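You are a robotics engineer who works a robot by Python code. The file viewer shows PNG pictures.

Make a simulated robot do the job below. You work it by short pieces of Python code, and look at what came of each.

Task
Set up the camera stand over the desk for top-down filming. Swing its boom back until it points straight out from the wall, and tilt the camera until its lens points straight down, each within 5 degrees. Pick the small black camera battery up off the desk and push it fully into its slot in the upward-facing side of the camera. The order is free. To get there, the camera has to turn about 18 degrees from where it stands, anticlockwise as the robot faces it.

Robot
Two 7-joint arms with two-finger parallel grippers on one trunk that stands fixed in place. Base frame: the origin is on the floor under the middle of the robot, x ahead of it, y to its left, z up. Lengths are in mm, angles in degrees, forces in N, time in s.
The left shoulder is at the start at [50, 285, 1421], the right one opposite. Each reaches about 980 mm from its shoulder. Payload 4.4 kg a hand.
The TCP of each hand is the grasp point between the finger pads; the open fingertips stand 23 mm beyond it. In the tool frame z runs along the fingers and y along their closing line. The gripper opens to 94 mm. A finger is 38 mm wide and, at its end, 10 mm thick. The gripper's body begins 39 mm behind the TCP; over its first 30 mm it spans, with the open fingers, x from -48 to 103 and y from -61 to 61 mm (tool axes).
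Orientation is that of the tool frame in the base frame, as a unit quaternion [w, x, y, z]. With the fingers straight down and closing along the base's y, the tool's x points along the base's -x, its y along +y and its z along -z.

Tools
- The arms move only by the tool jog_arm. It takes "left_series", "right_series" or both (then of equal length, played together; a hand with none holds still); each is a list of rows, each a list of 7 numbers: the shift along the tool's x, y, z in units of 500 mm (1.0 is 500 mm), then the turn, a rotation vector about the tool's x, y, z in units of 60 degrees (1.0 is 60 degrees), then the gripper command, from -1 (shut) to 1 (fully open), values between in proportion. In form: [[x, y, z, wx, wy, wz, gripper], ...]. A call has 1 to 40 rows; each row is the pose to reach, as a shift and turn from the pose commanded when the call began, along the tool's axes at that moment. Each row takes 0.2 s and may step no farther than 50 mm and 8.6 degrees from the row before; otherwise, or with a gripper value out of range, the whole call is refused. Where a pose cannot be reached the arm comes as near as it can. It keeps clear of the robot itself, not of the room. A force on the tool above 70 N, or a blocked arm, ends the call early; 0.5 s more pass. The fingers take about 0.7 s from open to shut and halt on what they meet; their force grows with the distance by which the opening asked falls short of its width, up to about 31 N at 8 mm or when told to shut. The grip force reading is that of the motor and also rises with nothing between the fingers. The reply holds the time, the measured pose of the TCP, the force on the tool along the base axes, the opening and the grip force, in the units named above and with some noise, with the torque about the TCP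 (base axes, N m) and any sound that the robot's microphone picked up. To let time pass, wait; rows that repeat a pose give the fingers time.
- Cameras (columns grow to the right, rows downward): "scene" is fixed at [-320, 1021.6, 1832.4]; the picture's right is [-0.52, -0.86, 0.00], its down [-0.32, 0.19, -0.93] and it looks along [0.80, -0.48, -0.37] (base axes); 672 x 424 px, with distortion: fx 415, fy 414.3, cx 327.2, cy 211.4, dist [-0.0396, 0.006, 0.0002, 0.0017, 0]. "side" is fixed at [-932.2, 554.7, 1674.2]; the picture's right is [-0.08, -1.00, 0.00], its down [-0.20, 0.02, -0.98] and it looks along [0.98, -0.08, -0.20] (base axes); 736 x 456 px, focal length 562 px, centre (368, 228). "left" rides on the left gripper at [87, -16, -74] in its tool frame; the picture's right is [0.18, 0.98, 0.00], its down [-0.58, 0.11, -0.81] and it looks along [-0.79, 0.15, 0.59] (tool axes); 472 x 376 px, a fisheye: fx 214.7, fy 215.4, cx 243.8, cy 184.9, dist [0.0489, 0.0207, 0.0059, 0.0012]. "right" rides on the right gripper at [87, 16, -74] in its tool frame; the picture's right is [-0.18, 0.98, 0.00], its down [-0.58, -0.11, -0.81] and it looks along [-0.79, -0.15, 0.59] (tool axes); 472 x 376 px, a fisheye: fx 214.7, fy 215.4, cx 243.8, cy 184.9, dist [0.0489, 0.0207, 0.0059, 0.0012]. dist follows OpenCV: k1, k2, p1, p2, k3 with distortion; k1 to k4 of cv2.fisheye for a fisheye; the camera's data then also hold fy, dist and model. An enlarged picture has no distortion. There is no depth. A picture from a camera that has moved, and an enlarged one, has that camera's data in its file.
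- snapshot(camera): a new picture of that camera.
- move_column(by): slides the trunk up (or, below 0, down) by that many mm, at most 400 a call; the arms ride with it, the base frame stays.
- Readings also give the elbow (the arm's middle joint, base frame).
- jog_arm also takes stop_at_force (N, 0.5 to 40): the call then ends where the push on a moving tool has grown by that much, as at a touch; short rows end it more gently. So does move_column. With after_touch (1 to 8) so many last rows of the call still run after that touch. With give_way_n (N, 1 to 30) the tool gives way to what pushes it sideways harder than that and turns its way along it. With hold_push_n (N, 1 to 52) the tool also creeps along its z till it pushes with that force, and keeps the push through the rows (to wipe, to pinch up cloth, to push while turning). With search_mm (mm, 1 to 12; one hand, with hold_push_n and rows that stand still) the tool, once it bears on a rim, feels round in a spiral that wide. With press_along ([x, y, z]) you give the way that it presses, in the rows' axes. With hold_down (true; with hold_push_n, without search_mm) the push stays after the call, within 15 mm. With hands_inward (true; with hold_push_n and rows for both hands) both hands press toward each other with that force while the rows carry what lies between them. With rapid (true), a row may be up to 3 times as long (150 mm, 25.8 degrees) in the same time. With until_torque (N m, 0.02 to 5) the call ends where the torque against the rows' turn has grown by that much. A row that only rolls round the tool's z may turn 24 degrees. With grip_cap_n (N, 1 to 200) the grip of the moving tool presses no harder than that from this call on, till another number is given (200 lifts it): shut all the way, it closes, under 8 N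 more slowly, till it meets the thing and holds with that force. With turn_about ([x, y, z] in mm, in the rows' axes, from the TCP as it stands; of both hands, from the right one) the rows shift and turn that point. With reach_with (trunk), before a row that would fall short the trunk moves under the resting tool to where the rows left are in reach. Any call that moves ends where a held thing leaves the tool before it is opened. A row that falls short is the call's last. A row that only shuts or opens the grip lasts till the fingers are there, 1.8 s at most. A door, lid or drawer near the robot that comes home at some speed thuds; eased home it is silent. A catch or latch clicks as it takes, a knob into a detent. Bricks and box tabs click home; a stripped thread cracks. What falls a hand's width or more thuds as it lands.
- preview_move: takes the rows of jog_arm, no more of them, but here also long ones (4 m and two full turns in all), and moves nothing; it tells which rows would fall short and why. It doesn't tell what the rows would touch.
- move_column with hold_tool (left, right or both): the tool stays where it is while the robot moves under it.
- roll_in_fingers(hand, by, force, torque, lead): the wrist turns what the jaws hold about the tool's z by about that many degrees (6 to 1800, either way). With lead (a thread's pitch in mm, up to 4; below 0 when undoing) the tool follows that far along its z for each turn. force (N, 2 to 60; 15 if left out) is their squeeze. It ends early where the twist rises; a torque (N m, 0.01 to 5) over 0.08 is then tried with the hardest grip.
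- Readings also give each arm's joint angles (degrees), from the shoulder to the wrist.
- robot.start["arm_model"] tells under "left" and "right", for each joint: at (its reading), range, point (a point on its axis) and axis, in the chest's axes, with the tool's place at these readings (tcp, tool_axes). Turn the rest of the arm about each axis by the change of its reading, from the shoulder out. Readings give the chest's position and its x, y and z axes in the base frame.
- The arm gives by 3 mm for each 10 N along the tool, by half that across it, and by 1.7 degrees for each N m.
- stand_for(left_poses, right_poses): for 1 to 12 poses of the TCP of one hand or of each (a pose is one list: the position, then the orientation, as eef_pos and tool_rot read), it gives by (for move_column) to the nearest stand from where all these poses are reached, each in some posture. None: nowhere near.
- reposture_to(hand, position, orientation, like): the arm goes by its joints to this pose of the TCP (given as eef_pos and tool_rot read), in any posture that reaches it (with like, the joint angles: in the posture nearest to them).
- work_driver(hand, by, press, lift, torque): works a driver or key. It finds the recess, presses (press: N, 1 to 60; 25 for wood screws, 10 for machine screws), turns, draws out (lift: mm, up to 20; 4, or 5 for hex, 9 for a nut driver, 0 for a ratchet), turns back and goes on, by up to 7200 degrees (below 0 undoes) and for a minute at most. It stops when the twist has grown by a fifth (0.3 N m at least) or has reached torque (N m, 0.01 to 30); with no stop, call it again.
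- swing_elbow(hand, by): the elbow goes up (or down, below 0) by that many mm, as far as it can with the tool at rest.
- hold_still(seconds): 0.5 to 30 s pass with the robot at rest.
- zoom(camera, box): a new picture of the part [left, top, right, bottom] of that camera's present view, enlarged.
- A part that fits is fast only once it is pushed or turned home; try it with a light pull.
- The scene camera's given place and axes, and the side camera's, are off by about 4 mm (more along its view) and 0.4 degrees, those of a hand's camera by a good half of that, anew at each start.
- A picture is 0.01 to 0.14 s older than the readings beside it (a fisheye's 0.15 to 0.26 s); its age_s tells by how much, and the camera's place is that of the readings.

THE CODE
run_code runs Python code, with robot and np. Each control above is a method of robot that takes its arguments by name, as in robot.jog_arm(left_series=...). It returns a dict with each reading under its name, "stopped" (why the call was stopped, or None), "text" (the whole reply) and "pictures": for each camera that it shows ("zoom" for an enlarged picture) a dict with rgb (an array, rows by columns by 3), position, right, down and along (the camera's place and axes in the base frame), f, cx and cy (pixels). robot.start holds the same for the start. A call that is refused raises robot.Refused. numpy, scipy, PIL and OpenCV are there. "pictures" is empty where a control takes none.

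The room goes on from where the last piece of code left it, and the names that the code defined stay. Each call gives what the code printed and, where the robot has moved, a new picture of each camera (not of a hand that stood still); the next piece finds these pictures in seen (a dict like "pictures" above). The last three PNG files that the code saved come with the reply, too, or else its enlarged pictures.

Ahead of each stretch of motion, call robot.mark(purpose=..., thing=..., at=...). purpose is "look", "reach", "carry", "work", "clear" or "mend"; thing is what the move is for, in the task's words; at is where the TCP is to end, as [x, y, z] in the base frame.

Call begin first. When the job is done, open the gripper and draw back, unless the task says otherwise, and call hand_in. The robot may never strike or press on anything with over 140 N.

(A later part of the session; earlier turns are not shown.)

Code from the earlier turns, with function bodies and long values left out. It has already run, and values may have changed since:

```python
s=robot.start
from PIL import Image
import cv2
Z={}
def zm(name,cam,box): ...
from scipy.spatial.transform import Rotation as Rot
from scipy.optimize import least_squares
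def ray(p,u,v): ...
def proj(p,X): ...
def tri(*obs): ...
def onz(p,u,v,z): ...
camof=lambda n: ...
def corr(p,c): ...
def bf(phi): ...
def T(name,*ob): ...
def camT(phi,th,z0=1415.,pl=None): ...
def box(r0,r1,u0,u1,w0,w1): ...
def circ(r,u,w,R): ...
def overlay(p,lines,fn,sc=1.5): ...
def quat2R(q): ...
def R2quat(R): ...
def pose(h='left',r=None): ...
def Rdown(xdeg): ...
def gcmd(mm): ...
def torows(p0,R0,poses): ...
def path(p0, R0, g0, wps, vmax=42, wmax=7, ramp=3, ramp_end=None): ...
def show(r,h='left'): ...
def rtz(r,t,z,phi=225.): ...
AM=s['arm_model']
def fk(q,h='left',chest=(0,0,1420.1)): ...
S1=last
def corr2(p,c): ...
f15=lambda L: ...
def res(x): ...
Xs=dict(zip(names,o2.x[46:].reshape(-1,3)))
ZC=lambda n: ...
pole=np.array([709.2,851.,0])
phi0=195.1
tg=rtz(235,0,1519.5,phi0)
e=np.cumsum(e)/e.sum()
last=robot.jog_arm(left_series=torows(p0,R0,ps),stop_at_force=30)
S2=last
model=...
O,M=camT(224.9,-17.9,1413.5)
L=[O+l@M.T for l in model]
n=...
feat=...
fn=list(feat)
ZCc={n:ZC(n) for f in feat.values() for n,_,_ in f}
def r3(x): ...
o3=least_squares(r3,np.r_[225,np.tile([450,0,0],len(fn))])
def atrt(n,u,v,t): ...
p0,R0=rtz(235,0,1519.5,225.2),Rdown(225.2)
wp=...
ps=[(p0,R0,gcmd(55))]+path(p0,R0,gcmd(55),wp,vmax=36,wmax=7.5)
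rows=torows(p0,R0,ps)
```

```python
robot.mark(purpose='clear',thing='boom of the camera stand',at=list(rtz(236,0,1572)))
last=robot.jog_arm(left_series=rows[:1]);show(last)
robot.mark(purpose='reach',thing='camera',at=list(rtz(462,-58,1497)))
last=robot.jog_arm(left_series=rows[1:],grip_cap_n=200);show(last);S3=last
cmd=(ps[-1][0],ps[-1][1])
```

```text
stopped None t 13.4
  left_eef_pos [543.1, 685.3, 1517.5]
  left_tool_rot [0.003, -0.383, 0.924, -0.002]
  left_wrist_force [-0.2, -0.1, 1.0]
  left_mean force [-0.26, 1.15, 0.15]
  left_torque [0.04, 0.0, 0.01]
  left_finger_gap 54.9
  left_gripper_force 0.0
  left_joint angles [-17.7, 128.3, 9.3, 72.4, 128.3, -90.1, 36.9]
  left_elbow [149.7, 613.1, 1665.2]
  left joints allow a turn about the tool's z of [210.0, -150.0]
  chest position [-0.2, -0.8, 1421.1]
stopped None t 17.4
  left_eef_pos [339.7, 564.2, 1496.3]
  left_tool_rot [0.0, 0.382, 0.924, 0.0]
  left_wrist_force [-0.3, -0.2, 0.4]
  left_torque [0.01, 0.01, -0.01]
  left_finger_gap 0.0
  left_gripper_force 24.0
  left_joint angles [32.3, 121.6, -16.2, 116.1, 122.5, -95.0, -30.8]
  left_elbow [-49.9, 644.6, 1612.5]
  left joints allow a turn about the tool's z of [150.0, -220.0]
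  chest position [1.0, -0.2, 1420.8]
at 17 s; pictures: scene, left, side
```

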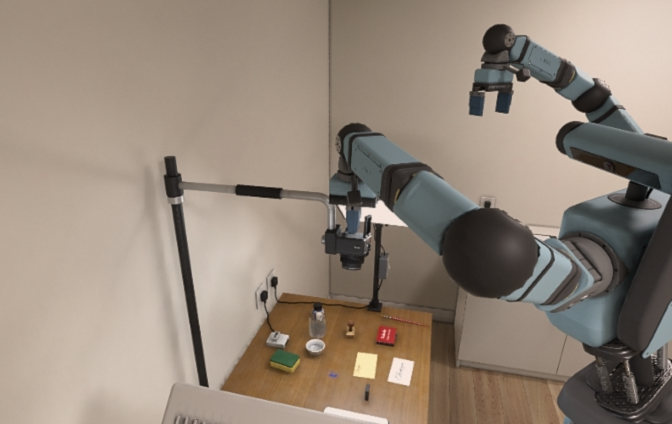

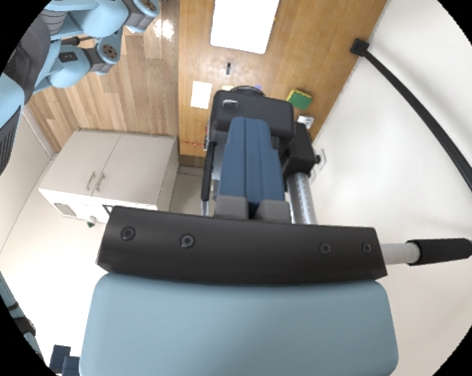

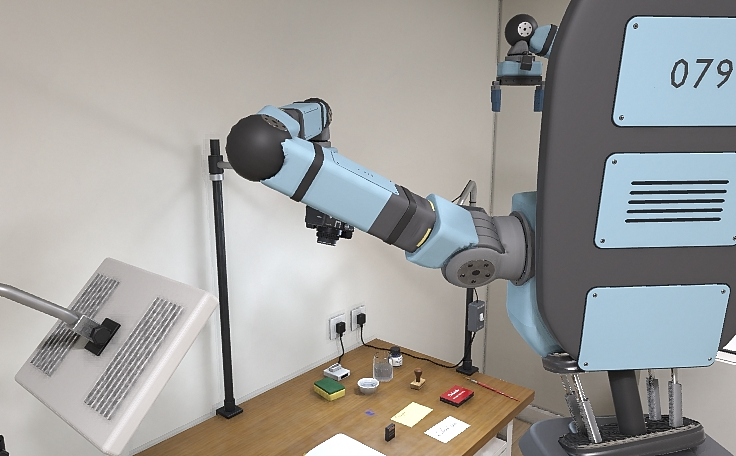

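```python
zm('sc_c3','scene',[310,190,390,275]);zm('l_3a','left',[180,55,330,205]);zm('sd_c3','side',[290,185,375,255])
```

```text
sc_c3 {'position': array([-320. , 1021.6, 1832.4]), 'right': array([-0.517, -0.856,  0.   ]), 'down': array([-0.316,  0.191, -0.929]), 'along': array([ 0.795, -0.48 , -0.369]), 'f': 2056.9, 'cx': 222.9, 'cy': 106.1, 'age_s': 0.025, 'rgb': (422, 672, 3)}
l_3a {'position': array([ 267.9,  614.5, 1570.3]), 'right': array([0.564, 0.826, 0.001]), 'down': array([ 0.489, -0.334,  0.806]), 'along': array([ 0.666, -0.454, -0.593]), 'f': 582.5, 'cx': 197.9, 'cy': 412.7, 'age_s': 0.226, 'rgb': (472, 472, 3)}
sd_c3 {'position': array([-932.2,  554.7, 1674.2]), 'right': array([-0.084, -0.997,  0.   ]), 'down': array([-0.202,  0.017, -0.979]), 'along': array([ 0.976, -0.082, -0.203]), 'f': 3658.0, 'cx': 599.3, 'cy': 280.1, 'age_s': 0.05, 'rgb': (456, 736, 3)}
at 17 s; pictures: 044_zoom.png, 045_zoom.png, 046_zoom.png
```

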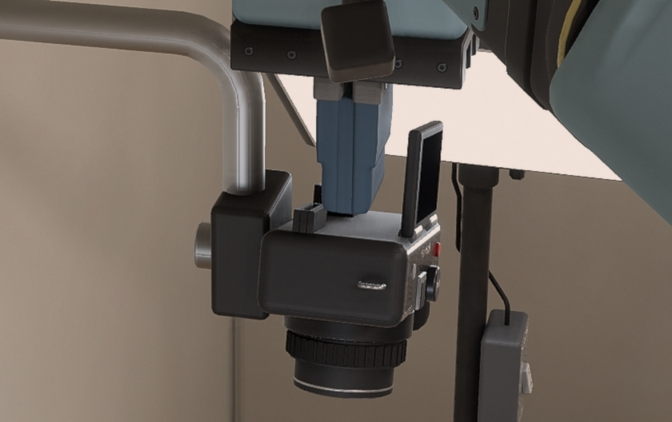

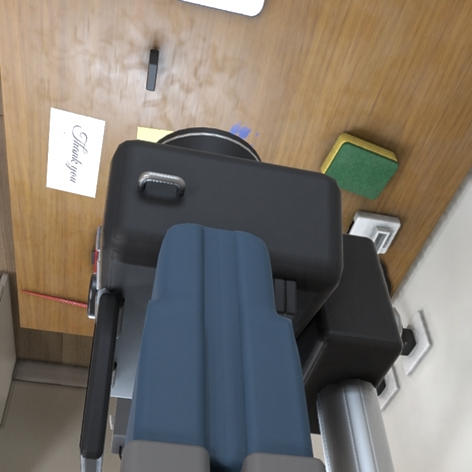

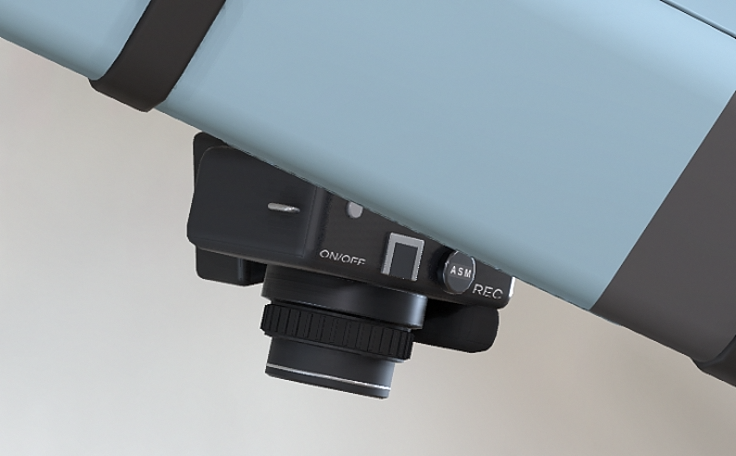

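```python
Rp=Rdown(135)
ps=[(rtz(462,-58,z),Rp,-1) for z in (1493,1488,1483,1478,1474,1471)]
for th in np.linspace(-18,-2,9)[1:]:
    a=np.radians(th);t=-56*np.cos(a)-17*np.sin(a);z=1413.5-56*np.sin(a)+17*np.cos(a)
    ps.append((rtz(462,t-10,z+23.5),Rp,-1))
print(bf(225)@(ps[-1][0]-pole))
robot.mark(purpose='work',thing='camera',at=list(rtz(462,-66,1454)))
last=robot.jog_arm(left_series=torows(*cmd,ps),stop_at_force=28);show(last)
cmd=ps[-1][:2]
zm('sd_c4','side',[290,185,375,255]);zm('sc_c4','scene',[310,190,390,275])
```

```text
[ 462.     -65.373 1455.944]
stopped None t 20.7
  left_eef_pos [337.5, 569.8, 1457.3]
  left_tool_rot [0.001, 0.382, 0.924, 0.001]
  left_wrist_force [-2.1, -0.6, 5.7]
  left_torque [-0.04, 0.01, -0.01]
  left_finger_gap 0.0
  left_gripper_force 23.7
  left_joint angles [35.6, 120.6, -23.4, 119.1, 119.2, -91.2, -31.0]
  left_elbow [-57.7, 649.9, 1601.7]
  left joints allow a turn about the tool's z of [150.0, -220.0]
  chest position [1.0, -0.7, 1420.8]
sd_c4 {'position': array([-932.2,  554.7, 1674.2]), 'right': array([-0.084, -0.997,  0.   ]), 'down': array([-0.202,  0.017, -0.979]), 'along': array([ 0.976, -0.082, -0.203]), 'f': 3658.0, 'cx': 599.3, 'cy': 280.1, 'age_s': 0.045, 'rgb': (456, 736, 3)}
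sc_c4 {'position': array([-320. , 1021.6, 1832.4]), 'right': array([-0.517, -0.856,  0.   ]), 'down': array([-0.316,  0.191, -0.929]), 'along': array([ 0.795, -0.48 , -0.369]), 'f': 2056.9, 'cx': 222.9, 'cy': 106.1, 'age_s': 0.053, 'rgb': (422, 672, 3)}
at 21 s; pictures: scene, left, side, 048_zoom.png, 049_zoom.png
```

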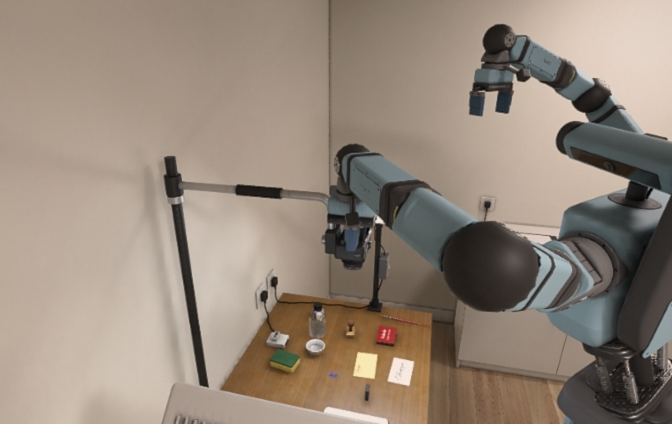

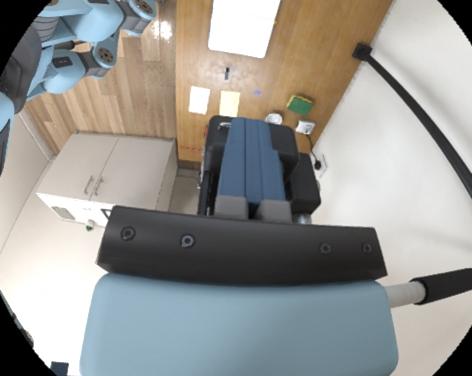

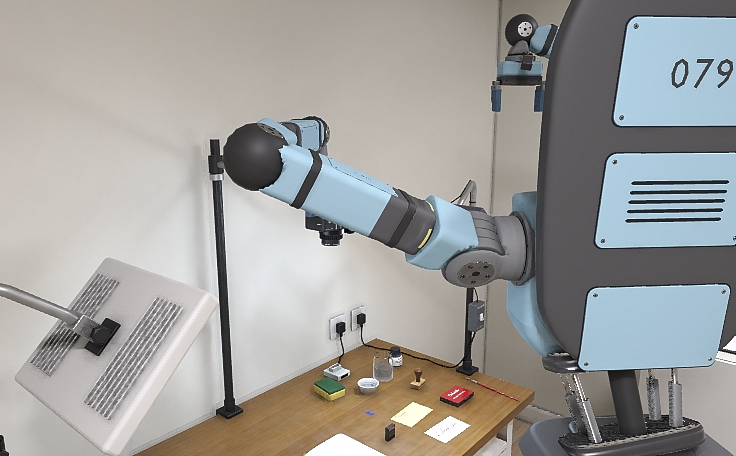

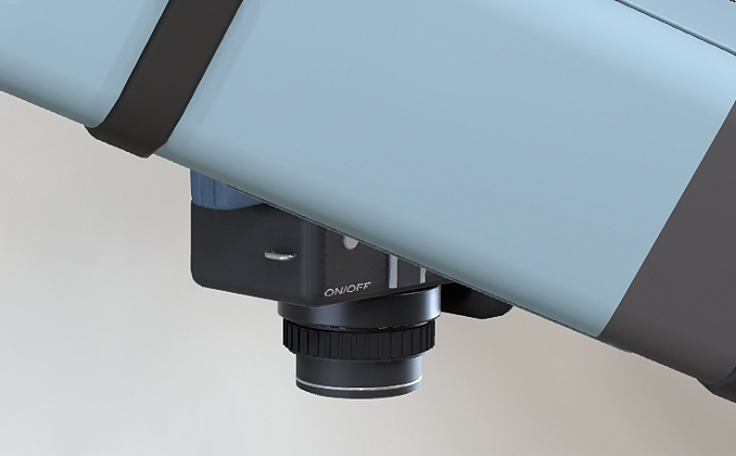

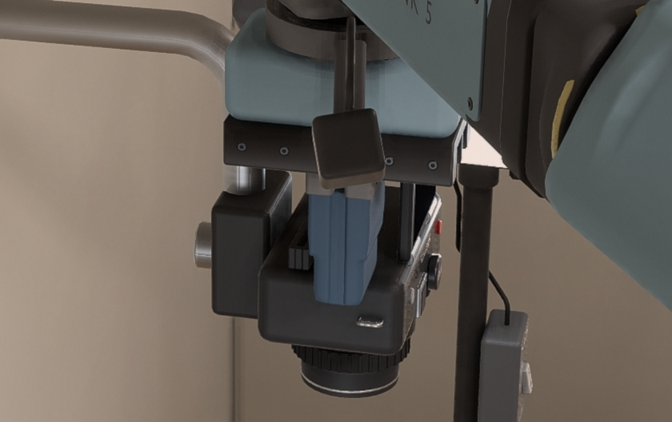

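```python
F=dict(zip(fn,o3.x[1:].reshape(-1,3)))
def fitpose(ob):
    cs={n:ZC(n) for _,n,_,_ in ob}
    def r(x):
        O,M=camT(x[0],x[1],1413.5)
        return np.concatenate([proj(cs[n],O+M@F[k])[0]-[u,v] for k,n,u,v in ob])
    o=least_squares(r,[225,0]);return o.x,o.fun.round(1)
print(fitpose([('lugL','sd_c4',278,256),('lugL','sc_c4',370,322),('on','sd_c4',350,241),('lens','sd_c4',359,390),('rec','sc_c4',439,226)]))
```

```text
(array([225.185,  -1.745]), array([ 0.5,  0.4, -0.3,  1.3,  0.2, -1.5, -0.8, -3.6, -1.5,  0.7]))
at 21 s; pictures: none, as the robot has not moved
```

```python
zm('sc_lp','scene',[150,360,420,424]);zm('sd_lp','side',[0,240,240,456])
```

```text
sc_lp {'position': array([-320. , 1021.6, 1832.4]), 'right': array([-0.517, -0.856,  0.   ]), 'down': array([-0.316,  0.191, -0.929]), 'along': array([ 0.795, -0.48 , -0.369]), 'f': 1016.1, 'cx': 442.6, 'cy': -127.5, 'age_s': 0.053, 'rgb': (422, 672, 3)}
sd_lp {'position': array([-932.2,  554.7, 1674.2]), 'right': array([-0.084, -0.997,  0.   ]), 'down': array([-0.202,  0.017, -0.979]), 'along': array([ 0.976, -0.082, -0.203]), 'f': 1185.5, 'cx': 776.9, 'cy': -25.3, 'age_s': 0.045, 'rgb': (456, 736, 3)}
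at 21 s; pictures: 051_zoom.png, 052_zoom.png
```

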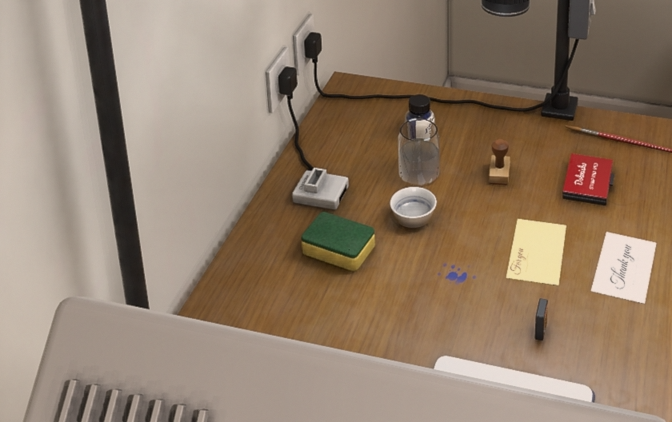

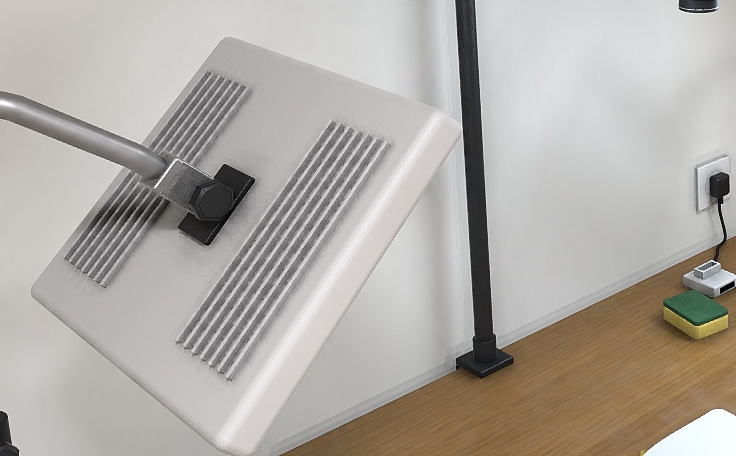

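```python
Bq=bf(225);RT=lambda X:(np.atleast_2d(X)-pole)@Bq.T
A_,e=tri((ZC('sc_lp'),64,297),(ZC('sd_lp'),227,37));print(A_,e,RT(A_))
for z in (A_[2],A_[2]-15):
    B_=onz(ZC('sd_lp'),*( (442,110) if z==A_[2] else (462,128)),z);print(B_,RT(B_))
print(RT(onz(ZC('sc_lp'),672,421,A_[2])))
zm('l_4b','left',[205,50,250,95])
print(Xs['bat'],proj(ZC('l_4b'),Xs['bat']),proj(ZC('l_3a'),Xs['bat']))
hist=[s,S1,S2,S3,last]
for h in hist:
    p,R,pts=fk(h['left_joint angles']);print(h['left_joint angles'],RT(pts[3]),RT(pts[5]))
print(RT([50,285,1421]))
```

```text
[ 186.223  976.398 1386.379] [0.843 0.843] [[ 281.131 -458.471 1386.379]]
[ -53.269  734.746 1386.379] [[ 621.351 -456.943 1386.379]]
[ -52.66   720.796 1371.379] [[ 630.784 -446.648 1371.379]]
[[ 626.615 -455.853 1386.379]]
l_4b {'position': array([ 263.5,  619.4, 1531.7]), 'right': array([0.563, 0.826, 0.   ]), 'down': array([ 0.487, -0.333,  0.807]), 'along': array([ 0.667, -0.455, -0.59 ]), 'f': 1735.5, 'cx': 385.5, 'cy': 1233.6, 'age_s': 0.222, 'rgb': (472, 472, 3)}
[523.683 367.607 779.454] [[241.462 288.397]] [[151.851  77.822]]
[1.3, 135.2, 33.6, 92.3, 141.6, -112.3, 27.0] [[ 655.75  -262.794 1726.158]] [[ 531.726   79.788 1892.641]]
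[-15.4, 126.5, 11.3, 52.8, 122.6, -105.1, -8.8] [[ 568.42  -242.174 1658.756]] [[ 204.327 -120.606 1773.292]]
[-17.7, 128.3, 9.3, 72.4, 128.2, -90.1, 36.9] [[ 564.926 -227.81  1664.477]] [[ 235.429   -0.53  1679.861]]
[32.3, 121.6, -16.2, 116.1, 122.5, -95.0, -30.8] [[ 681.25  -390.833 1612.318]] [[ 462.832  -58.061 1657.241]]
[35.6, 120.6, -23.4, 119.1, 119.2, -91.2, -31.0] [[ 682.546 -399.057 1599.022]] [[ 461.765  -65.344 1617.791]]
[[ 866.347  -65.902 1421.   ]]
at 21 s; pictures: 053_zoom.png
```

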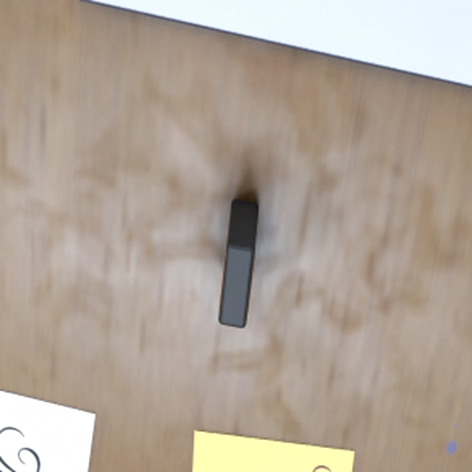

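```python
m=AM['left'];LIM=np.array(m['range'])
def fkj(q,cz=1420.5):
    R=np.eye(3);t=np.zeros(3);pts=[];ax=[]
    for i in range(7):
        a=np.array(m['axis'][i]);a=a/np.linalg.norm(a);p=np.array(m['point'][i]);pts.append(R@p+t);ax.append(R@a)
        Ri=Rot.from_rotvec(a*np.radians(q[i]-m['at'][i])).as_matrix()
        t=R@(p-Ri@p)+t;R=R@Ri
    c=np.array([0,0,cz]);P=R@np.array(m['tcp'])+t+c;pts=np.array(pts)+c;ax=np.array(ax)
    J=np.vstack([np.cross(ax,P-pts).T/1000,ax.T])
    return P,R@np.array(m['tool_axes']).T,pts,J
def track(q,poses,cz=1420.5,W=np.ones(7),sub=3):
    q=np.array(q,float);out=[]
    for p,R,*_ in poses:
        for it in range(12):
            P,Rc,pts,J=fkj(q,cz)
            e=np.r_[(p-P)/1000,Rot.from_matrix(R@Rc.T).as_rotvec()]
            if np.linalg.norm(e)<2e-4:break
            w=W.copy()
            for _ in range(3):
                Jw=J*w;dq=w*(Jw.T@np.linalg.solve(Jw@Jw.T+1e-6*np.eye(6),e*(0.35 if it<4 else 1)))
                bad=((q+np.degrees(dq)>LIM[:,1])|(q+np.degrees(dq)<LIM[:,0]))&(w>0)
                if not bad.any():break
                w[bad]=0
            q=np.clip(q+np.degrees(dq),LIM[:,0],LIM[:,1])
        out.append(q.copy())
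    return np.array(out)
# test the minimum-motion guess on the past moves
a=track(s['left_joint angles'],path(*pose('left',s),1,[(*pose('left',S1),1)]));print(a[-1],S1['left_joint angles'])
a=track(S2['left_joint angles'],path(*pose('left',S2),1,wp));print(a[-1],S3['left_joint angles'])
a=track(S3['left_joint angles'],path(*pose('left',S3),1,[(*pose('left',last),1)],vmax=10));print(a[-1],last['left_joint angles'])
a=track([-11.6,119.5,7.4,65.1,118.7,-96.7,-3.0],[(rtz(235,0,1518,a),Rdown(a)) for a in np.linspace(195,225,10)]);print(a[-1],S2['left_joint angles'])
```

```text
[ -17.497  122.842   21.032   52.58   115.263 -108.733   -6.828] [-15.4, 126.5, 11.3, 52.8, 122.6, -105.1, -8.8]
[  44.014  104.596  -15.009  115.865  113.871 -111.264  -22.043] [32.3, 121.6, -16.2, 116.1, 122.5, -95.0, -30.8]
[ 35.15  120.804 -22.978 119.071 119.261 -91.027 -30.878] [35.6, 120.6, -23.4, 119.1, 119.2, -91.2, -31.0]
[-17.869 128.315   9.421  72.301 128.097 -90.427  36.841] [-17.7, 128.3, 9.3, 72.4, 128.2, -90.1, 36.9]
at 21 s; pictures: none, as the robot has not moved
```

```python
def track(q,poses,cz=1420.5,k=0.,mid=0.):
    q=np.array(q,float);out=[]
    for p,R,*_ in poses:
        for it in range(14):
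            P,Rc,pts,J=fkj(q,cz)
            e=np.r_[(p-P)/1000,Rot.from_matrix(R@Rc.T).as_rotvec()]
            Jp=J.T@np.linalg.inv(J@J.T+1e-6*np.eye(6))
            dq=Jp@(e*(0.35 if it<6 else 1))
            if it<8:
                g=np.maximum(0,LIM[:,0]+25-q)-np.maximum(0,q-(LIM[:,1]-25))
                g=k*g+mid*(LIM.mean(1)-q)
                dq+=(np.eye(7)-Jp@J)@np.radians(g)/8
            q=q+np.degrees(dq)
        out.append(q.copy())
    return np.array(out)
for k,mid in[(0.2,0),(0.5,0),(1,0),(0.3,0.01)]:
    print(k,mid,track(s['left_joint angles'],path(*pose('left',s),1,[(*pose('left',S1),1)]),k=k,mid=mid)[-1],track(S2['left_joint angles'],path(*pose('left',S2),1,wp),k=k,mid=mid)[-1])
def boxd(X,lo,hi):
    return np.linalg.norm(np.maximum(0,np.maximum(np.array(lo)-X,X-np.array(hi))),axis=1)
def paneld(X,sg,t0,r0,r1,z0):
    Y=X.copy();dt=sg*X[:,1]-t0;dz=X[:,2]-z0;c=np.sqrt(.5)
    Y[:,1]=c*(dt-dz);Y[:,2]=c*(dt+dz)
    return boxd(Y,[r0,0,-10],[r1,300,25])
def clear(Q,cz=1420.5):
    out=[]
    for q in Q:
        P,R,pts,_=fkj(q,cz);sp=[]
        for a,b,r in[(pts[1],pts[3],62),(pts[3],pts[5],52)]:
            sp+=[np.r_[a+(b-a)*f,r] for f in np.linspace(0,1,15)]
        sp.append(np.r_[pts[3],68]);na=len(sp)
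        for v,r in[([0,0,-162],50),([0,0,-110],45),([0,30,-65],40),([0,-30,-65],40),([87,-16,-80],25),([0,0,0],24),([0,0,-25],24)]:
            sp.append(np.r_[P+R@np.array(v,float),r])
        sp=np.array(sp);X=RT(sp[:,:3]);r=sp[:,3]
        dc=np.minimum.reduce([boxd(X,[380,-62,1353],[492,62,1446]),boxd(X,[478,-38,1430],[488,38,1481]),boxd(X,[0,-14,1440],[413,14,1535])])-r
        dl=paneld(X,-1,445,281,632,1372)-r;dr=paneld(X,1,370,303,640,1395)-r
        drh=np.linalg.norm(sp[:,:3]-[424,76,1760],axis=1)-110-r
        out.append([dc[:na].min(),dc[na:].min(),dl.min(),dr.min(),drh.min()])
    return np.array(out)
q0=last['left_joint angles'];pA=rtz(462,-66,1454)
cands={'B':[(466,-68,1515),(540,20,1525),(590,170,1420),(580,210,1150),(480,210,900),(473,210,850)],
'B2':[(466,-68,1515),(540,40,1525),(620,200,1400),(620,230,1100),(490,212,890),(473,210,850)],
'B3':[(466,-68,1515),(520,60,1525),(560,230,1420),(560,240,1100),(485,215,890),(473,210,850)],
'C':[(468,-75,1478),(545,-60,1480),(600,100,1400),(590,180,1120),(485,210,890),(473,210,850)]}
for n,c in cands.items():
    ps=path(pA,Rp,-1,[(rtz(*w),Rp,0) for w in c])
    for k,mid in[(0.1,0),(0.5,0),(0.3,0.02)]:
        Q=track(q0,ps,k=k,mid=mid);print(n,len(ps),k,mid,clear(Q)[4:].min(0).round(),Q[-1].round(),'lim',np.minimum(Q-LIM[:,0],LIM[:,1]-Q).min(0).round(),RT(fkj(Q[-1])[2][3]).round())
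```

```text
0.2 0 [ -15.959  125.611   13.707   52.578  120.799 -106.048   -8.327] [  36.544  113.98   -14.517  115.865  118.395 -102.162  -26.7  ]
0.5 0 [ -15.179  128.068    7.863   52.577  125.574 -103.852   -9.813] [ 31.562 122.594 -16.182 115.864 123.116 -94.134 -31.522]
1 0 [ -14.905  129.695    4.236   52.577  128.705 -102.485  -10.878] [ 30.647 124.308 -16.629 115.864 124.135 -92.577 -32.559]
0.3 0.01 [ -15.72   126.221   12.207   52.577  121.993 -105.487   -8.682] [  35.254  116.065  -14.809  115.865  119.482 -100.189  -27.812]
B 26 0.1 0 [-68.  33. 218. 110. 131.] [-93. 152.  23.  85.  96. -21.  10.] lim [-27.  -6. 124.  14.  27.  18. 140.] [[ 467.   62. 1384.]]
B 26 0.5 0 [-68.  33. 223. 110. 131.] [-94. 149.  27.  85.  91. -25.  10.] lim [-28.  -2. 119.  14.  29.  19. 140.] [[ 462.   42. 1375.]]
B 26 0.3 0.02 [-68.  33. 211. 110. 131.] [-95. 148.  28.  85.  91. -25.  10.] lim [-29.  -1. 119.  14.  29.  17. 141.] [[ 462.   39. 1374.]]
B2 27 0.1 0 [-61.  29. 222.  90. 108.] [-92. 153.  21.  85.  97. -20.   9.] lim [-26. -17. 122.  13.  26.  18. 130.] [[ 470.   69. 1387.]]
B2 27 0.5 0 [-68.  29. 227.  90. 108.] [-94. 149.  27.  85.  91. -25.  10.] lim [-28.  -2. 115.  13.  28.  19. 135.] [[ 462.   40. 1374.]]
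B2 27 0.3 0.02 [-68.  29. 215.  90. 108.] [-95. 148.  28.  85.  91. -25.  10.] lim [-29.  -1. 117.  13.  28.  18. 134.] [[ 462.   38. 1374.]]
B3 27 0.1 0 [-64.  21. 227.  74. 116.] [-92. 152.  22.  85.  96. -21.  10.] lim [-26.  -9. 121.  22.  27.  18. 140.] [[ 469.   66. 1386.]]
B3 27 0.5 0 [-68.  21. 231.  74. 116.] [-94. 149.  27.  85.  91. -25.  10.] lim [-28.  -2. 115.  22.  29.  19. 140.] [[ 462.   40. 1375.]]
B3 27 0.3 0.02 [-68.  21. 220.  74. 116.] [-95. 148.  28.  85.  91. -25.  10.] lim [-29.  -1. 116.  22.  29.  18. 141.] [[ 462.   38. 1374.]]
C 24 0.1 0 [-68.  36. 189. 148. 190.] [-94. 150.  25.  85.  93. -24.  10.] lim [-28.  -3. 122.   7.  35.  22. 140.] [[ 464.   48. 1378.]]
C 24 0.5 0 [-68.  36. 185. 148. 190.] [-94. 149.  27.  85.  91. -25.  10.] lim [-28.  -2. 120.   7.  35.  22. 139.] [[ 462.   41. 1375.]]
C 24 0.3 0.02 [-68.  36. 176. 148. 190.] [-95. 148.  28.  85.  91. -25.  10.] lim [-29.  -1. 119.   7.  36.  21. 140.] [[ 462.   38. 1374.]]
at 21 s; pictures: none, as the robot has not moved
```

```python
for cor in [(590,90,1490),(600,100,1490),(600,110,1470),(610,110,1490),(610,100,1450),(620,120,1490),(600,80,1450)]:
    c=[(468,-70,1505),(545,-25,1512),cor]
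    ps=path(pA,Rp,-1,[(rtz(*w),Rp,0) for w in c])
    for k in (0.45,):
        Q=track(q0,ps,k=k);qc=Q[-1]
        print(cor,len(ps),clear(Q)[3:].min(0).round(),qc.round(),'elbow',RT(fkj(qc)[2][3]).round())
        print('   column',np.array([clear([qc],1420.5-d)[0] for d in range(0,401,20)]).min(0).round()[:4])
        for dz in(400,500):
            p2=path(rtz(*cor)-[0,0,dz],Rp,0,[(rtz(490,200,900),Rp,0),(rtz(473,210,850),Rp,0),(rtz(473,210,790),Rp,0)])
            Q2=track(qc,p2,cz=1420.5-dz,k=k);print('   pick',dz,clear(Q2,1420.5-dz).min(0).round()[:4],Q2[-1].round(),RT(fkj(Q2[-1],1420.5-dz)[2][3]).round())
zm('sc_rp','scene',[320,170,460,240]);zm('r_rp','right',[200,60,340,200])
```

```text
(590, 90, 1490) 10 [120.  15. 192. 267. 159.] [  8. 130.  15. 128. 135. -82.  -7.] elbow [[ 653. -303. 1694.]]
   column [ 50.  34.  69. 221.]
   pick 400 [ 73.  96.  90. 245.] [-51. 133.  27. 113. 105. -52.   1.] [[ 486. -109. 1193.]]
   pick 500 [146. 175. 154. 283.] [-39. 132.  28. 114. 114. -62.  -3.] [[ 511. -146. 1131.]]
(600, 100, 1490) 10 [122.  17. 193. 258. 146.] [  6. 131.  18. 129. 136. -81.  -6.] elbow [[ 652. -294. 1701.]]
   column [ 60.  47.  77. 211.]
   pick 400 [ 75. 104.  95. 240.] [-51. 133.  27. 113. 105. -52.   1.] [[ 485. -110. 1192.]]
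   pick 500 [148. 181. 156. 281.] [-39. 131.  29. 114. 114. -63.  -3.] [[ 511. -147. 1129.]]
(600, 110, 1470) 10 [125.  20. 195. 242. 146.] [  3. 131.  18. 130. 134. -78.  -4.] elbow [[ 641. -282. 1702.]]
   column [ 61.  52.  88. 201.]
   pick 400 [ 74. 121. 106. 242.] [-51. 133.  27. 113. 105. -52.   1.] [[ 485. -110. 1193.]]
   pick 500 [149. 200. 163. 284.] [-40. 131.  29. 114. 113. -63.  -3.] [[ 510. -148. 1128.]]
(610, 110, 1490) 10 [124.  19. 194. 249. 133.] [  4. 132.  20. 129. 137. -80.  -4.] elbow [[ 651. -284. 1708.]]
   column [ 71.  60.  87. 201.]
   pick 400 [ 77. 114. 101. 233.] [-51. 133.  27. 113. 105. -52.   1.] [[ 485. -111. 1192.]]
   pick 500 [149. 187. 158. 278.] [-40. 131.  29. 114. 113. -63.  -3.] [[ 510. -148. 1128.]]
(610, 100, 1450) 10 [125.  20. 195. 246. 157.] [  4. 130.  16. 134. 133. -76.  -2.] elbow [[ 641. -290. 1696.]]
   column [ 69.  56.  80. 211.]
   pick 400 [ 73. 138. 101. 256.] [-51. 133.  27. 113. 105. -52.   1.] [[ 486. -109. 1194.]]
   pick 500 [148. 217. 162. 290.] [-39. 131.  29. 114. 113. -63.  -3.] [[ 510. -148. 1129.]]
(620, 120, 1490) 10 [127.  22. 196. 240. 120.] [  3. 133.  22. 130. 138. -79.  -2.] elbow [[ 650. -274. 1715.]]
   column [ 80.  74.  97. 191.]
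   pick 400 [ 79. 123. 108. 226.] [-51. 133.  27. 113. 105. -53.   1.] [[ 485. -111. 1191.]]
   pick 500 [150. 193. 160. 276.] [-40. 131.  29. 114. 113. -63.  -3.] [[ 509. -149. 1127.]]
(600, 80, 1450) 10 [122.  16. 193. 266. 177.] [  8. 128.  11. 134. 131. -78.  -5.] elbow [[ 647. -312. 1682.]]
   column [ 58.  40.  59. 231.]
   pick 400 [ 70. 129.  90. 265.] [-50. 134.  26. 113. 106. -52.   1.] [[ 486. -108. 1195.]]
   pick 500 [145. 211. 156. 292.] [-39. 132.  28. 114. 114. -62.  -3.] [[ 511. -146. 1131.]]
sc_rp {'position': array([-320. , 1021.6, 1832.4]), 'right': array([-0.517, -0.856,  0.   ]), 'down': array([-0.316,  0.191, -0.929]), 'along': array([ 0.795, -0.48 , -0.369]), 'f': 1985.9, 'cx': 34.5, 'cy': 241.8, 'age_s': 0.053, 'rgb': (422, 672, 3)}
r_rp {'position': array([ 338.6,   91.7, 1762.6]), 'right': array([0.186, 0.983, 0.001]), 'down': array([ 0.58 , -0.111,  0.807]), 'along': array([ 0.793, -0.15 , -0.59 ]), 'f': 624.7, 'cx': 142.6, 'cy': 425.4, 'age_s': 0.211, 'rgb': (472, 472, 3)}
at 21 s; pictures: 054_zoom.png, 055_zoom.png
```

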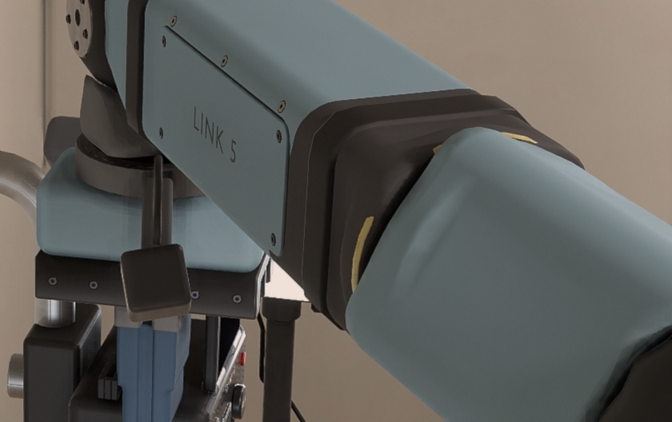

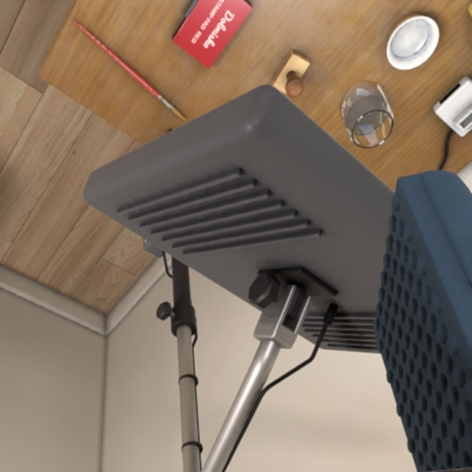

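```python
pA=cmd[0]+[0,0,-2.3]
robot.mark(purpose='work',thing='camera',at=list(pA))
last=robot.jog_arm(left_series=torows(*cmd,[(cmd[0]+[0,0,-1.2],Rp,-1),(pA,Rp,-1)]),stop_at_force=20);show(last)
cmd=(pA,Rp)
cor=rtz(612,112,1480)
ps=path(pA,Rp,-1,[(rtz(465,-70,1508),Rp,-1),(rtz(548,-30,1518),Rp,gcmd(20)),(cor,Rp,gcmd(45))],vmax=38,ramp=3)
print(np.array([RT(p)[0] for p,_,_ in ps]).round())
robot.mark(purpose='reach',thing='camera battery',at=[523.5,367.5,790])
last=robot.jog_arm(left_series=torows(*cmd,ps));show(last);cmd=(cor,Rp)
q=last['left_joint angles'];print('column',np.array([clear([q],1420.5-d)[0] for d in range(0,401,20)]).min(0).round()[:4])
zm('sd_c5','side',[290,185,375,255]);zm('sc_c5','scene',[310,205,390,280])
```

```text
stopped None t 21.5
  left_eef_pos [336.3, 570.0, 1454.8]
  left_tool_rot [0.002, 0.382, 0.924, 0.001]
  left_wrist_force [1.0, 3.1, 7.1]
  left_torque [-0.03, -0.03, 0.0]
  left_finger_gap 0.0
  left_gripper_force 23.8
  left_joint angles [35.2, 121.1, -23.5, 119.3, 119.3, -90.3, -31.1]
  left_elbow [-59.0, 649.7, 1604.6]
  left joints allow a turn about the tool's z of [150.0, -220.0]
  chest position [0.6, -0.2, 1420.7]
[[ 462.  -66. 1462.]
 [ 462.  -67. 1484.]
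 [ 473.  -69. 1511.]
 [ 507.  -56. 1516.]
 [ 540.  -37. 1518.]
 [ 566.  -10. 1517.]
 [ 586.   20. 1511.]
 [ 601.   53. 1501.]
 [ 609.   84. 1491.]
 [ 611.  104. 1483.]
 [ 612.  112. 1480.]]
stopped None t 24.4
  left_eef_pos [355.8, 337.5, 1479.8]
  left_tool_rot [0.001, 0.382, 0.924, 0.001]
  left_wrist_force [0.4, 0.4, -0.4]
  left_torque [-0.01, -0.02, 0.02]
  left_finger_gap 48.1
  left_gripper_force 0.0
  left_joint angles [2.6, 131.8, 20.5, 130.3, 135.9, -78.5, -2.5]
  left_elbow [52.7, 593.4, 1705.2]
  left joints allow a turn about the tool's z of [180.0, -180.0]
  chest position [1.3, -0.3, 1420.5]
column [ 73.  64.  90. 197.]
sd_c5 {'position': array([-932.2,  554.7, 1674.2]), 'right': array([-0.084, -0.997,  0.   ]), 'down': array([-0.202,  0.017, -0.979]), 'along': array([ 0.976, -0.082, -0.203]), 'f': 3658.0, 'cx': 599.3, 'cy': 280.1, 'age_s': 0.04, 'rgb': (456, 736, 3)}
sc_c5 {'position': array([-320. , 1021.6, 1832.4]), 'right': array([-0.517, -0.856,  0.   ]), 'down': array([-0.316,  0.191, -0.929]), 'along': array([ 0.795, -0.48 , -0.369]), 'f': 2331.4, 'cx': 207.8, 'cy': 35.7, 'age_s': 0.048, 'rgb': (422, 672, 3)}
at 24 s; pictures: scene, left, side, 058_zoom.png, 059_zoom.png
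```

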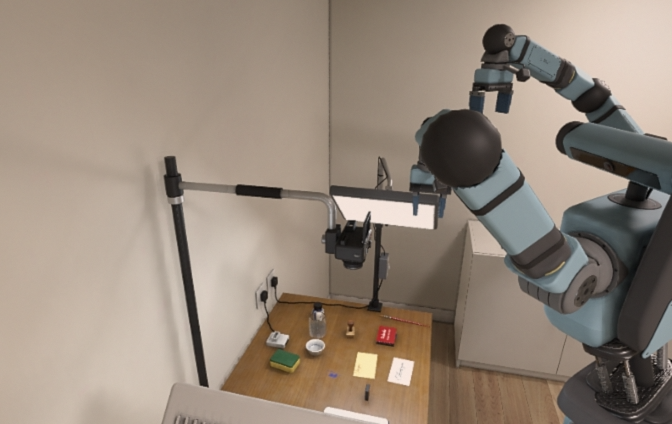

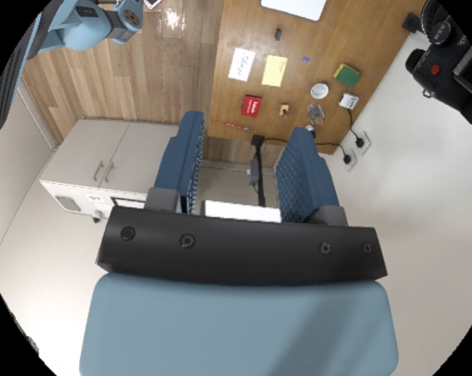

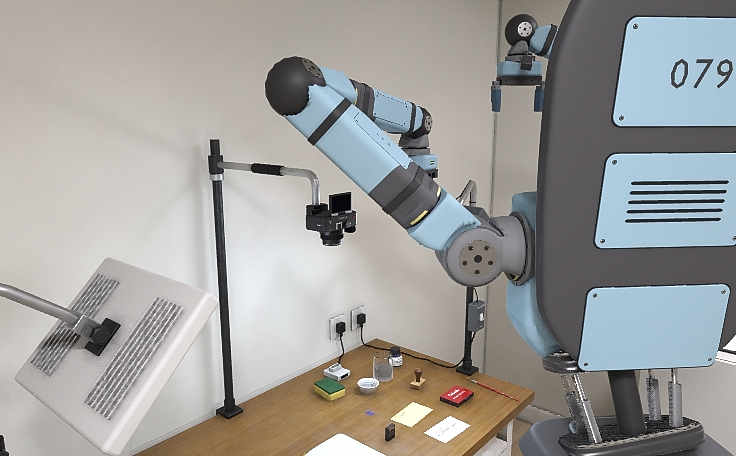

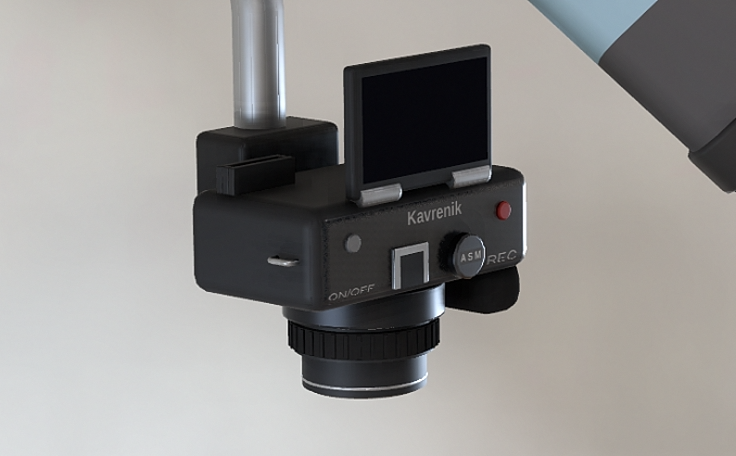

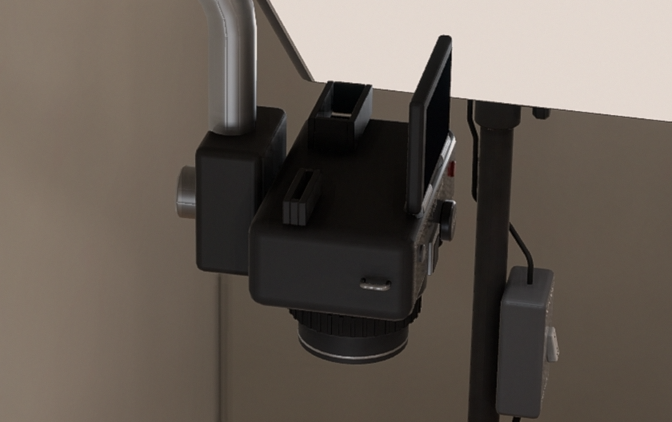

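```python
S5=last
print(fitpose([('lugL','sd_c5',283,262),('lugL','sc_c5',375,284),('on','sd_c5',353,243),('rec','sd_c5',504,211),('lens','sd_c5',365,386),('rec','sc_c5',451,169),('dial','sd_c5',471,257)]))
zm('l_5a','left',[400,10,472,130]);zm('sc_s5','scene',[335,215,365,245])
def bright(n,box=None,sc=2,g=.5):
    im=Z[n]['rgb'] if box is None else Z[n]['rgb'][box[1]:box[3],box[0]:box[2]]
    im=cv2.resize(np.ascontiguousarray(im),None,fx=sc,fy=sc,interpolation=cv2.INTER_CUBIC)
    Image.fromarray((255*(im/255.)**g).astype(np.uint8)).save(n+'_b.png')
bright('l_5a');bright('sc_s5',sc=1.5)
```

```text
(array([225.39 ,   0.013]), array([-0.5, -1. ,  0.5,  0.4,  0.7, -0.6, -0.8, -0.7, -0.4, -1.2,  0.4, -0.9, -0.5, -1.2]))
l_5a {'position': array([ 283.5,  387.8, 1553.4]), 'right': array([0.563, 0.826, 0.001]), 'down': array([ 0.489, -0.334,  0.806]), 'along': array([ 0.666, -0.453, -0.592]), 'f': 256.6, 'cx': -78.4, 'cy': 550.0, 'age_s': 0.25, 'rgb': (472, 472, 3)}
sc_s5 {'position': array([-320. , 1021.6, 1832.4]), 'right': array([-0.517, -0.856,  0.   ]), 'down': array([-0.316,  0.191, -0.929]), 'along': array([ 0.795, -0.48 , -0.369]), 'f': 5821.9, 'cx': 16.1, 'cy': -50.2, 'age_s': 0.048, 'rgb': (422, 672, 3)}
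at 24 s; pictures: l_5a_b.png, sc_s5_b.png
```

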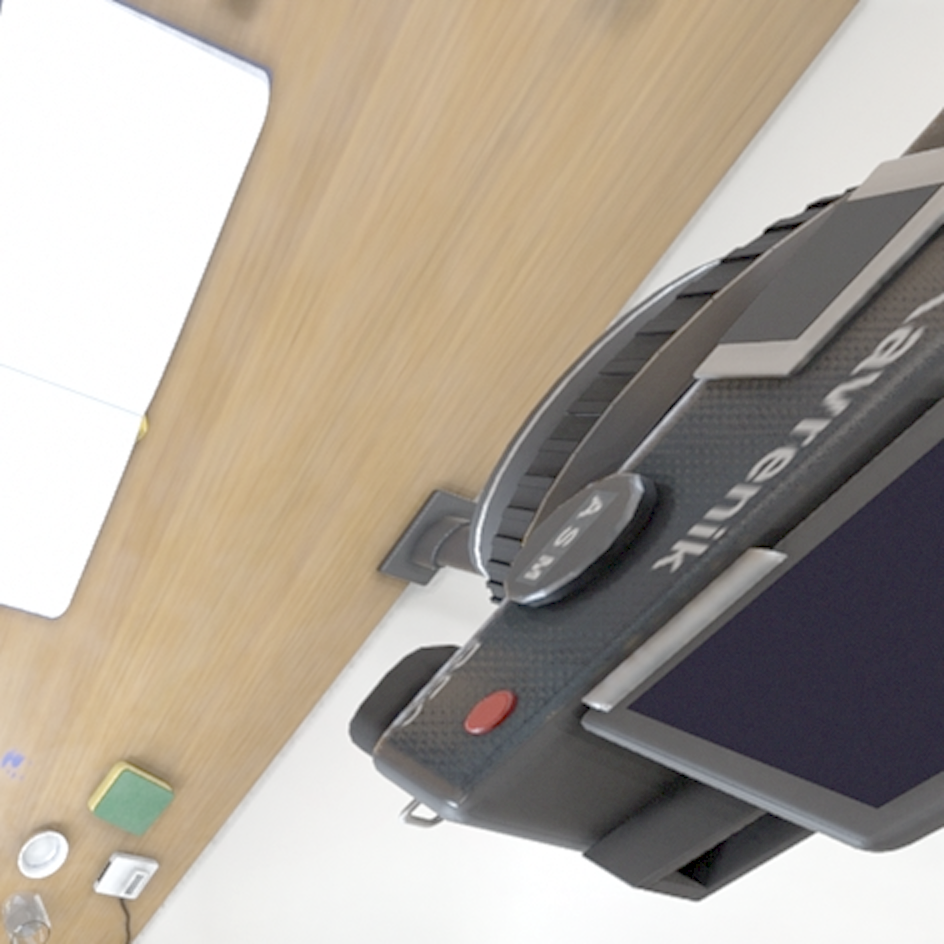

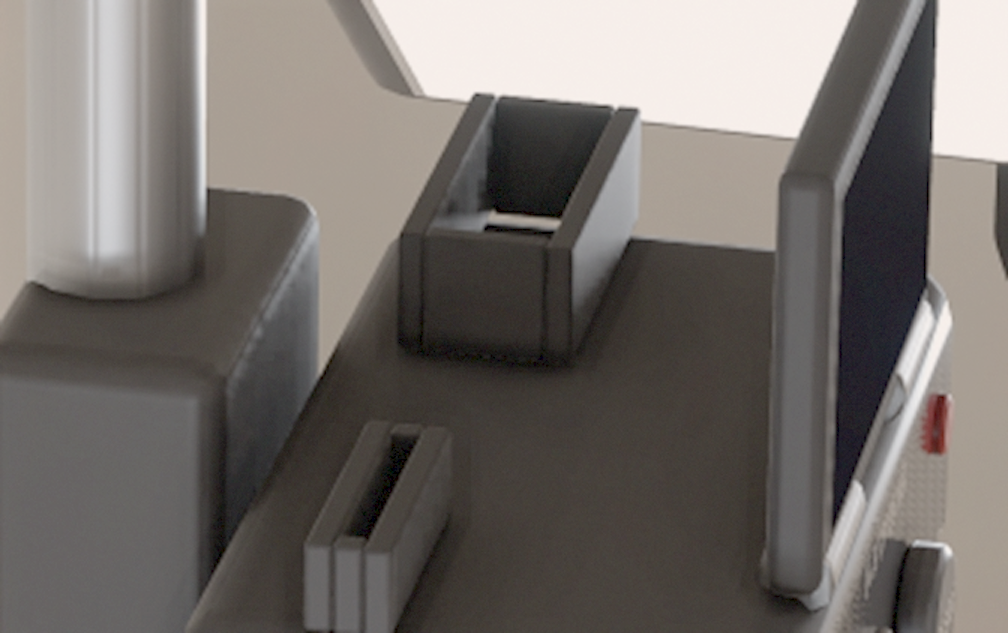

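```python
last=robot.move_column(by=-400);show(last);show(last,'right')
```

```text
stopped None t 29.8
  left_eef_pos [357.3, 337.5, 1078.9]
  left_tool_rot [0.001, 0.382, 0.924, 0.001]
  left_wrist_force [0.2, 0.1, -0.5]
  left_torque [-0.02, 0.03, -0.02]
  left_finger_gap 45.1
  left_gripper_force 0.0
  left_joint angles [2.3, 131.3, 20.7, 130.6, 135.3, -78.5, -2.1]
  left_elbow [57.3, 596.5, 1305.8]
  chest position [1.1, -1.1, 1023.3]
stopped None t 29.8
  right_eef_pos [425.3, 77.0, 1289.5]
  right_tool_rot [-0.001, 0.0, 1.0, 0.0]
  right_wrist_force [-0.2, 0.4, -1.2]
  right_torque [0.0, 0.04, 0.0]
  right_finger_gap 94.0
  right_gripper_force 0.1
  right_joint angles [131.4, 3.4, -79.6, 75.1, -50.9, 109.7, -97.3]
  right_elbow [364.6, -287.3, 1303.0]
  chest position [1.1, -1.1, 1023.3]
at 30 s; pictures: scene, right, left, side
```

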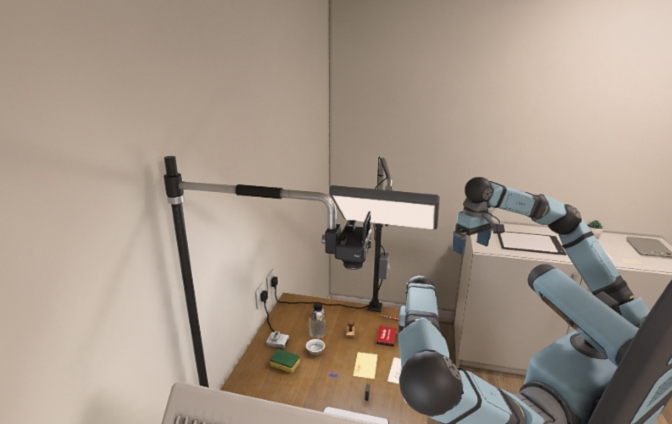

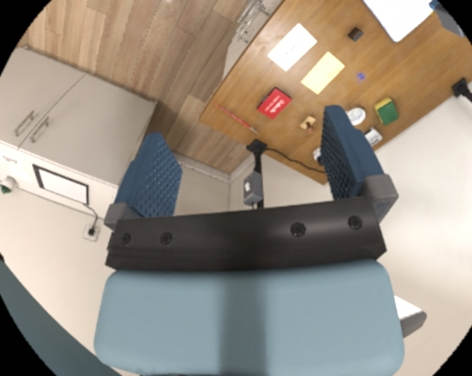

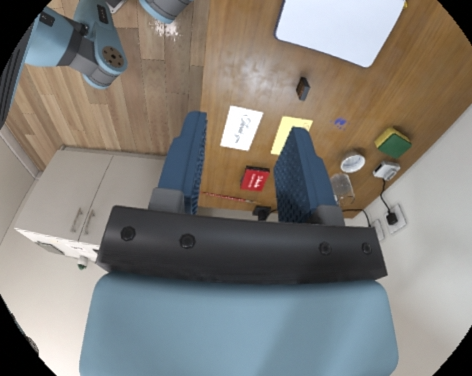

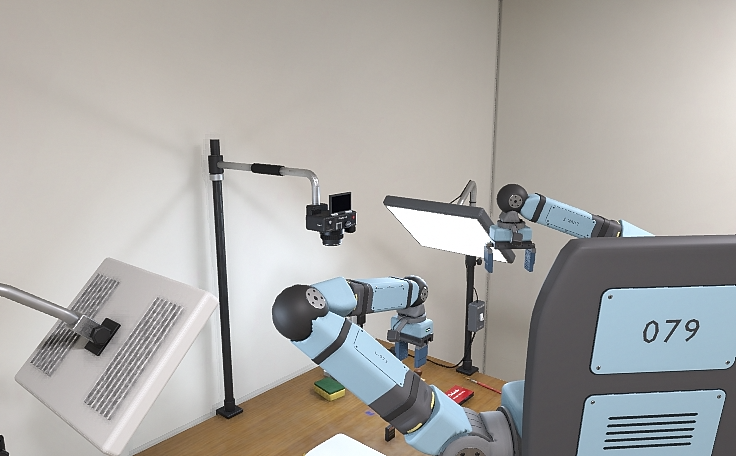

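```python
S6=last
zm('l_6a','left',[280,62,328,110]);zm('r_6a','right',[335,14,375,54])
bright('l_6a');bright('r_6a')
cz=last['chest position'][2]
cmd=(pose()[0],Rp)
for wps in ([(560,170,980),(478,215,880),(473,218,850)],[(590,150,960),(490,212,865),(473,218,840)]):
    ps=path(cmd[0],Rp,gcmd(45),[(rtz(*w),Rp,gcmd(45)) for w in wps])
    for k in (0.1,0.45,1):
        Q=track(last['left_joint angles'],ps,cz=cz,k=k);print(len(ps),clear(Q,cz).min(0).round()[:4],Q[-1].round(),np.minimum(Q-LIM[:,0],LIM[:,1]-Q).min(0).round())
```

```text
l_6a {'position': array([ 283.6,  388.5, 1152.6]), 'right': array([0.563, 0.826, 0.001]), 'down': array([ 0.488, -0.334,  0.806]), 'along': array([ 0.667, -0.453, -0.592]), 'f': 1597.7, 'cx': -266.6, 'cy': 1051.8, 'age_s': 0.226, 'rgb': (472, 472, 3)}
r_6a {'position': array([ 338. ,   92.7, 1363.7]), 'right': array([ 0.185,  0.983, -0.   ]), 'down': array([ 0.582, -0.109,  0.806]), 'along': array([ 0.792, -0.149, -0.592]), 'f': 1274.8, 'cx': -617.4, 'cy': 1385.9, 'age_s': 0.215, 'rgb': (472, 472, 3)}
10 [ 44. 126. 106. 237.] [-42. 137.  23. 113. 115. -53.  -4.] [ 24.   9. 124.  14.  30.  38. 167.]
10 [ 70. 126. 106. 237.] [-45. 132.  29. 113. 110. -58.  -1.] [ 21.  14. 118.  14.  30.  37. 170.]
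10 [ 90. 126. 107. 237.] [-48. 130.  33. 113. 108. -61.   0.] [ 18.  17. 114.  14.  31.  36. 169.]
10 [ 45. 129. 104. 240.] [-43. 137.  23. 113. 114. -52.  -3.] [ 23.  10. 124.  10.  30.  38. 168.]
10 [ 71. 129. 105. 240.] [-46. 133.  29. 113. 109. -57.  -1.] [ 20.  14. 118.  10.  30.  37. 166.]
10 [ 92. 129. 106. 240.] [-48. 130.  33. 113. 107. -60.   1.] [ 18.  17. 114.  10.  31.  36. 165.]
at 30 s; pictures: l_6a_b.png, r_6a_b.png
```

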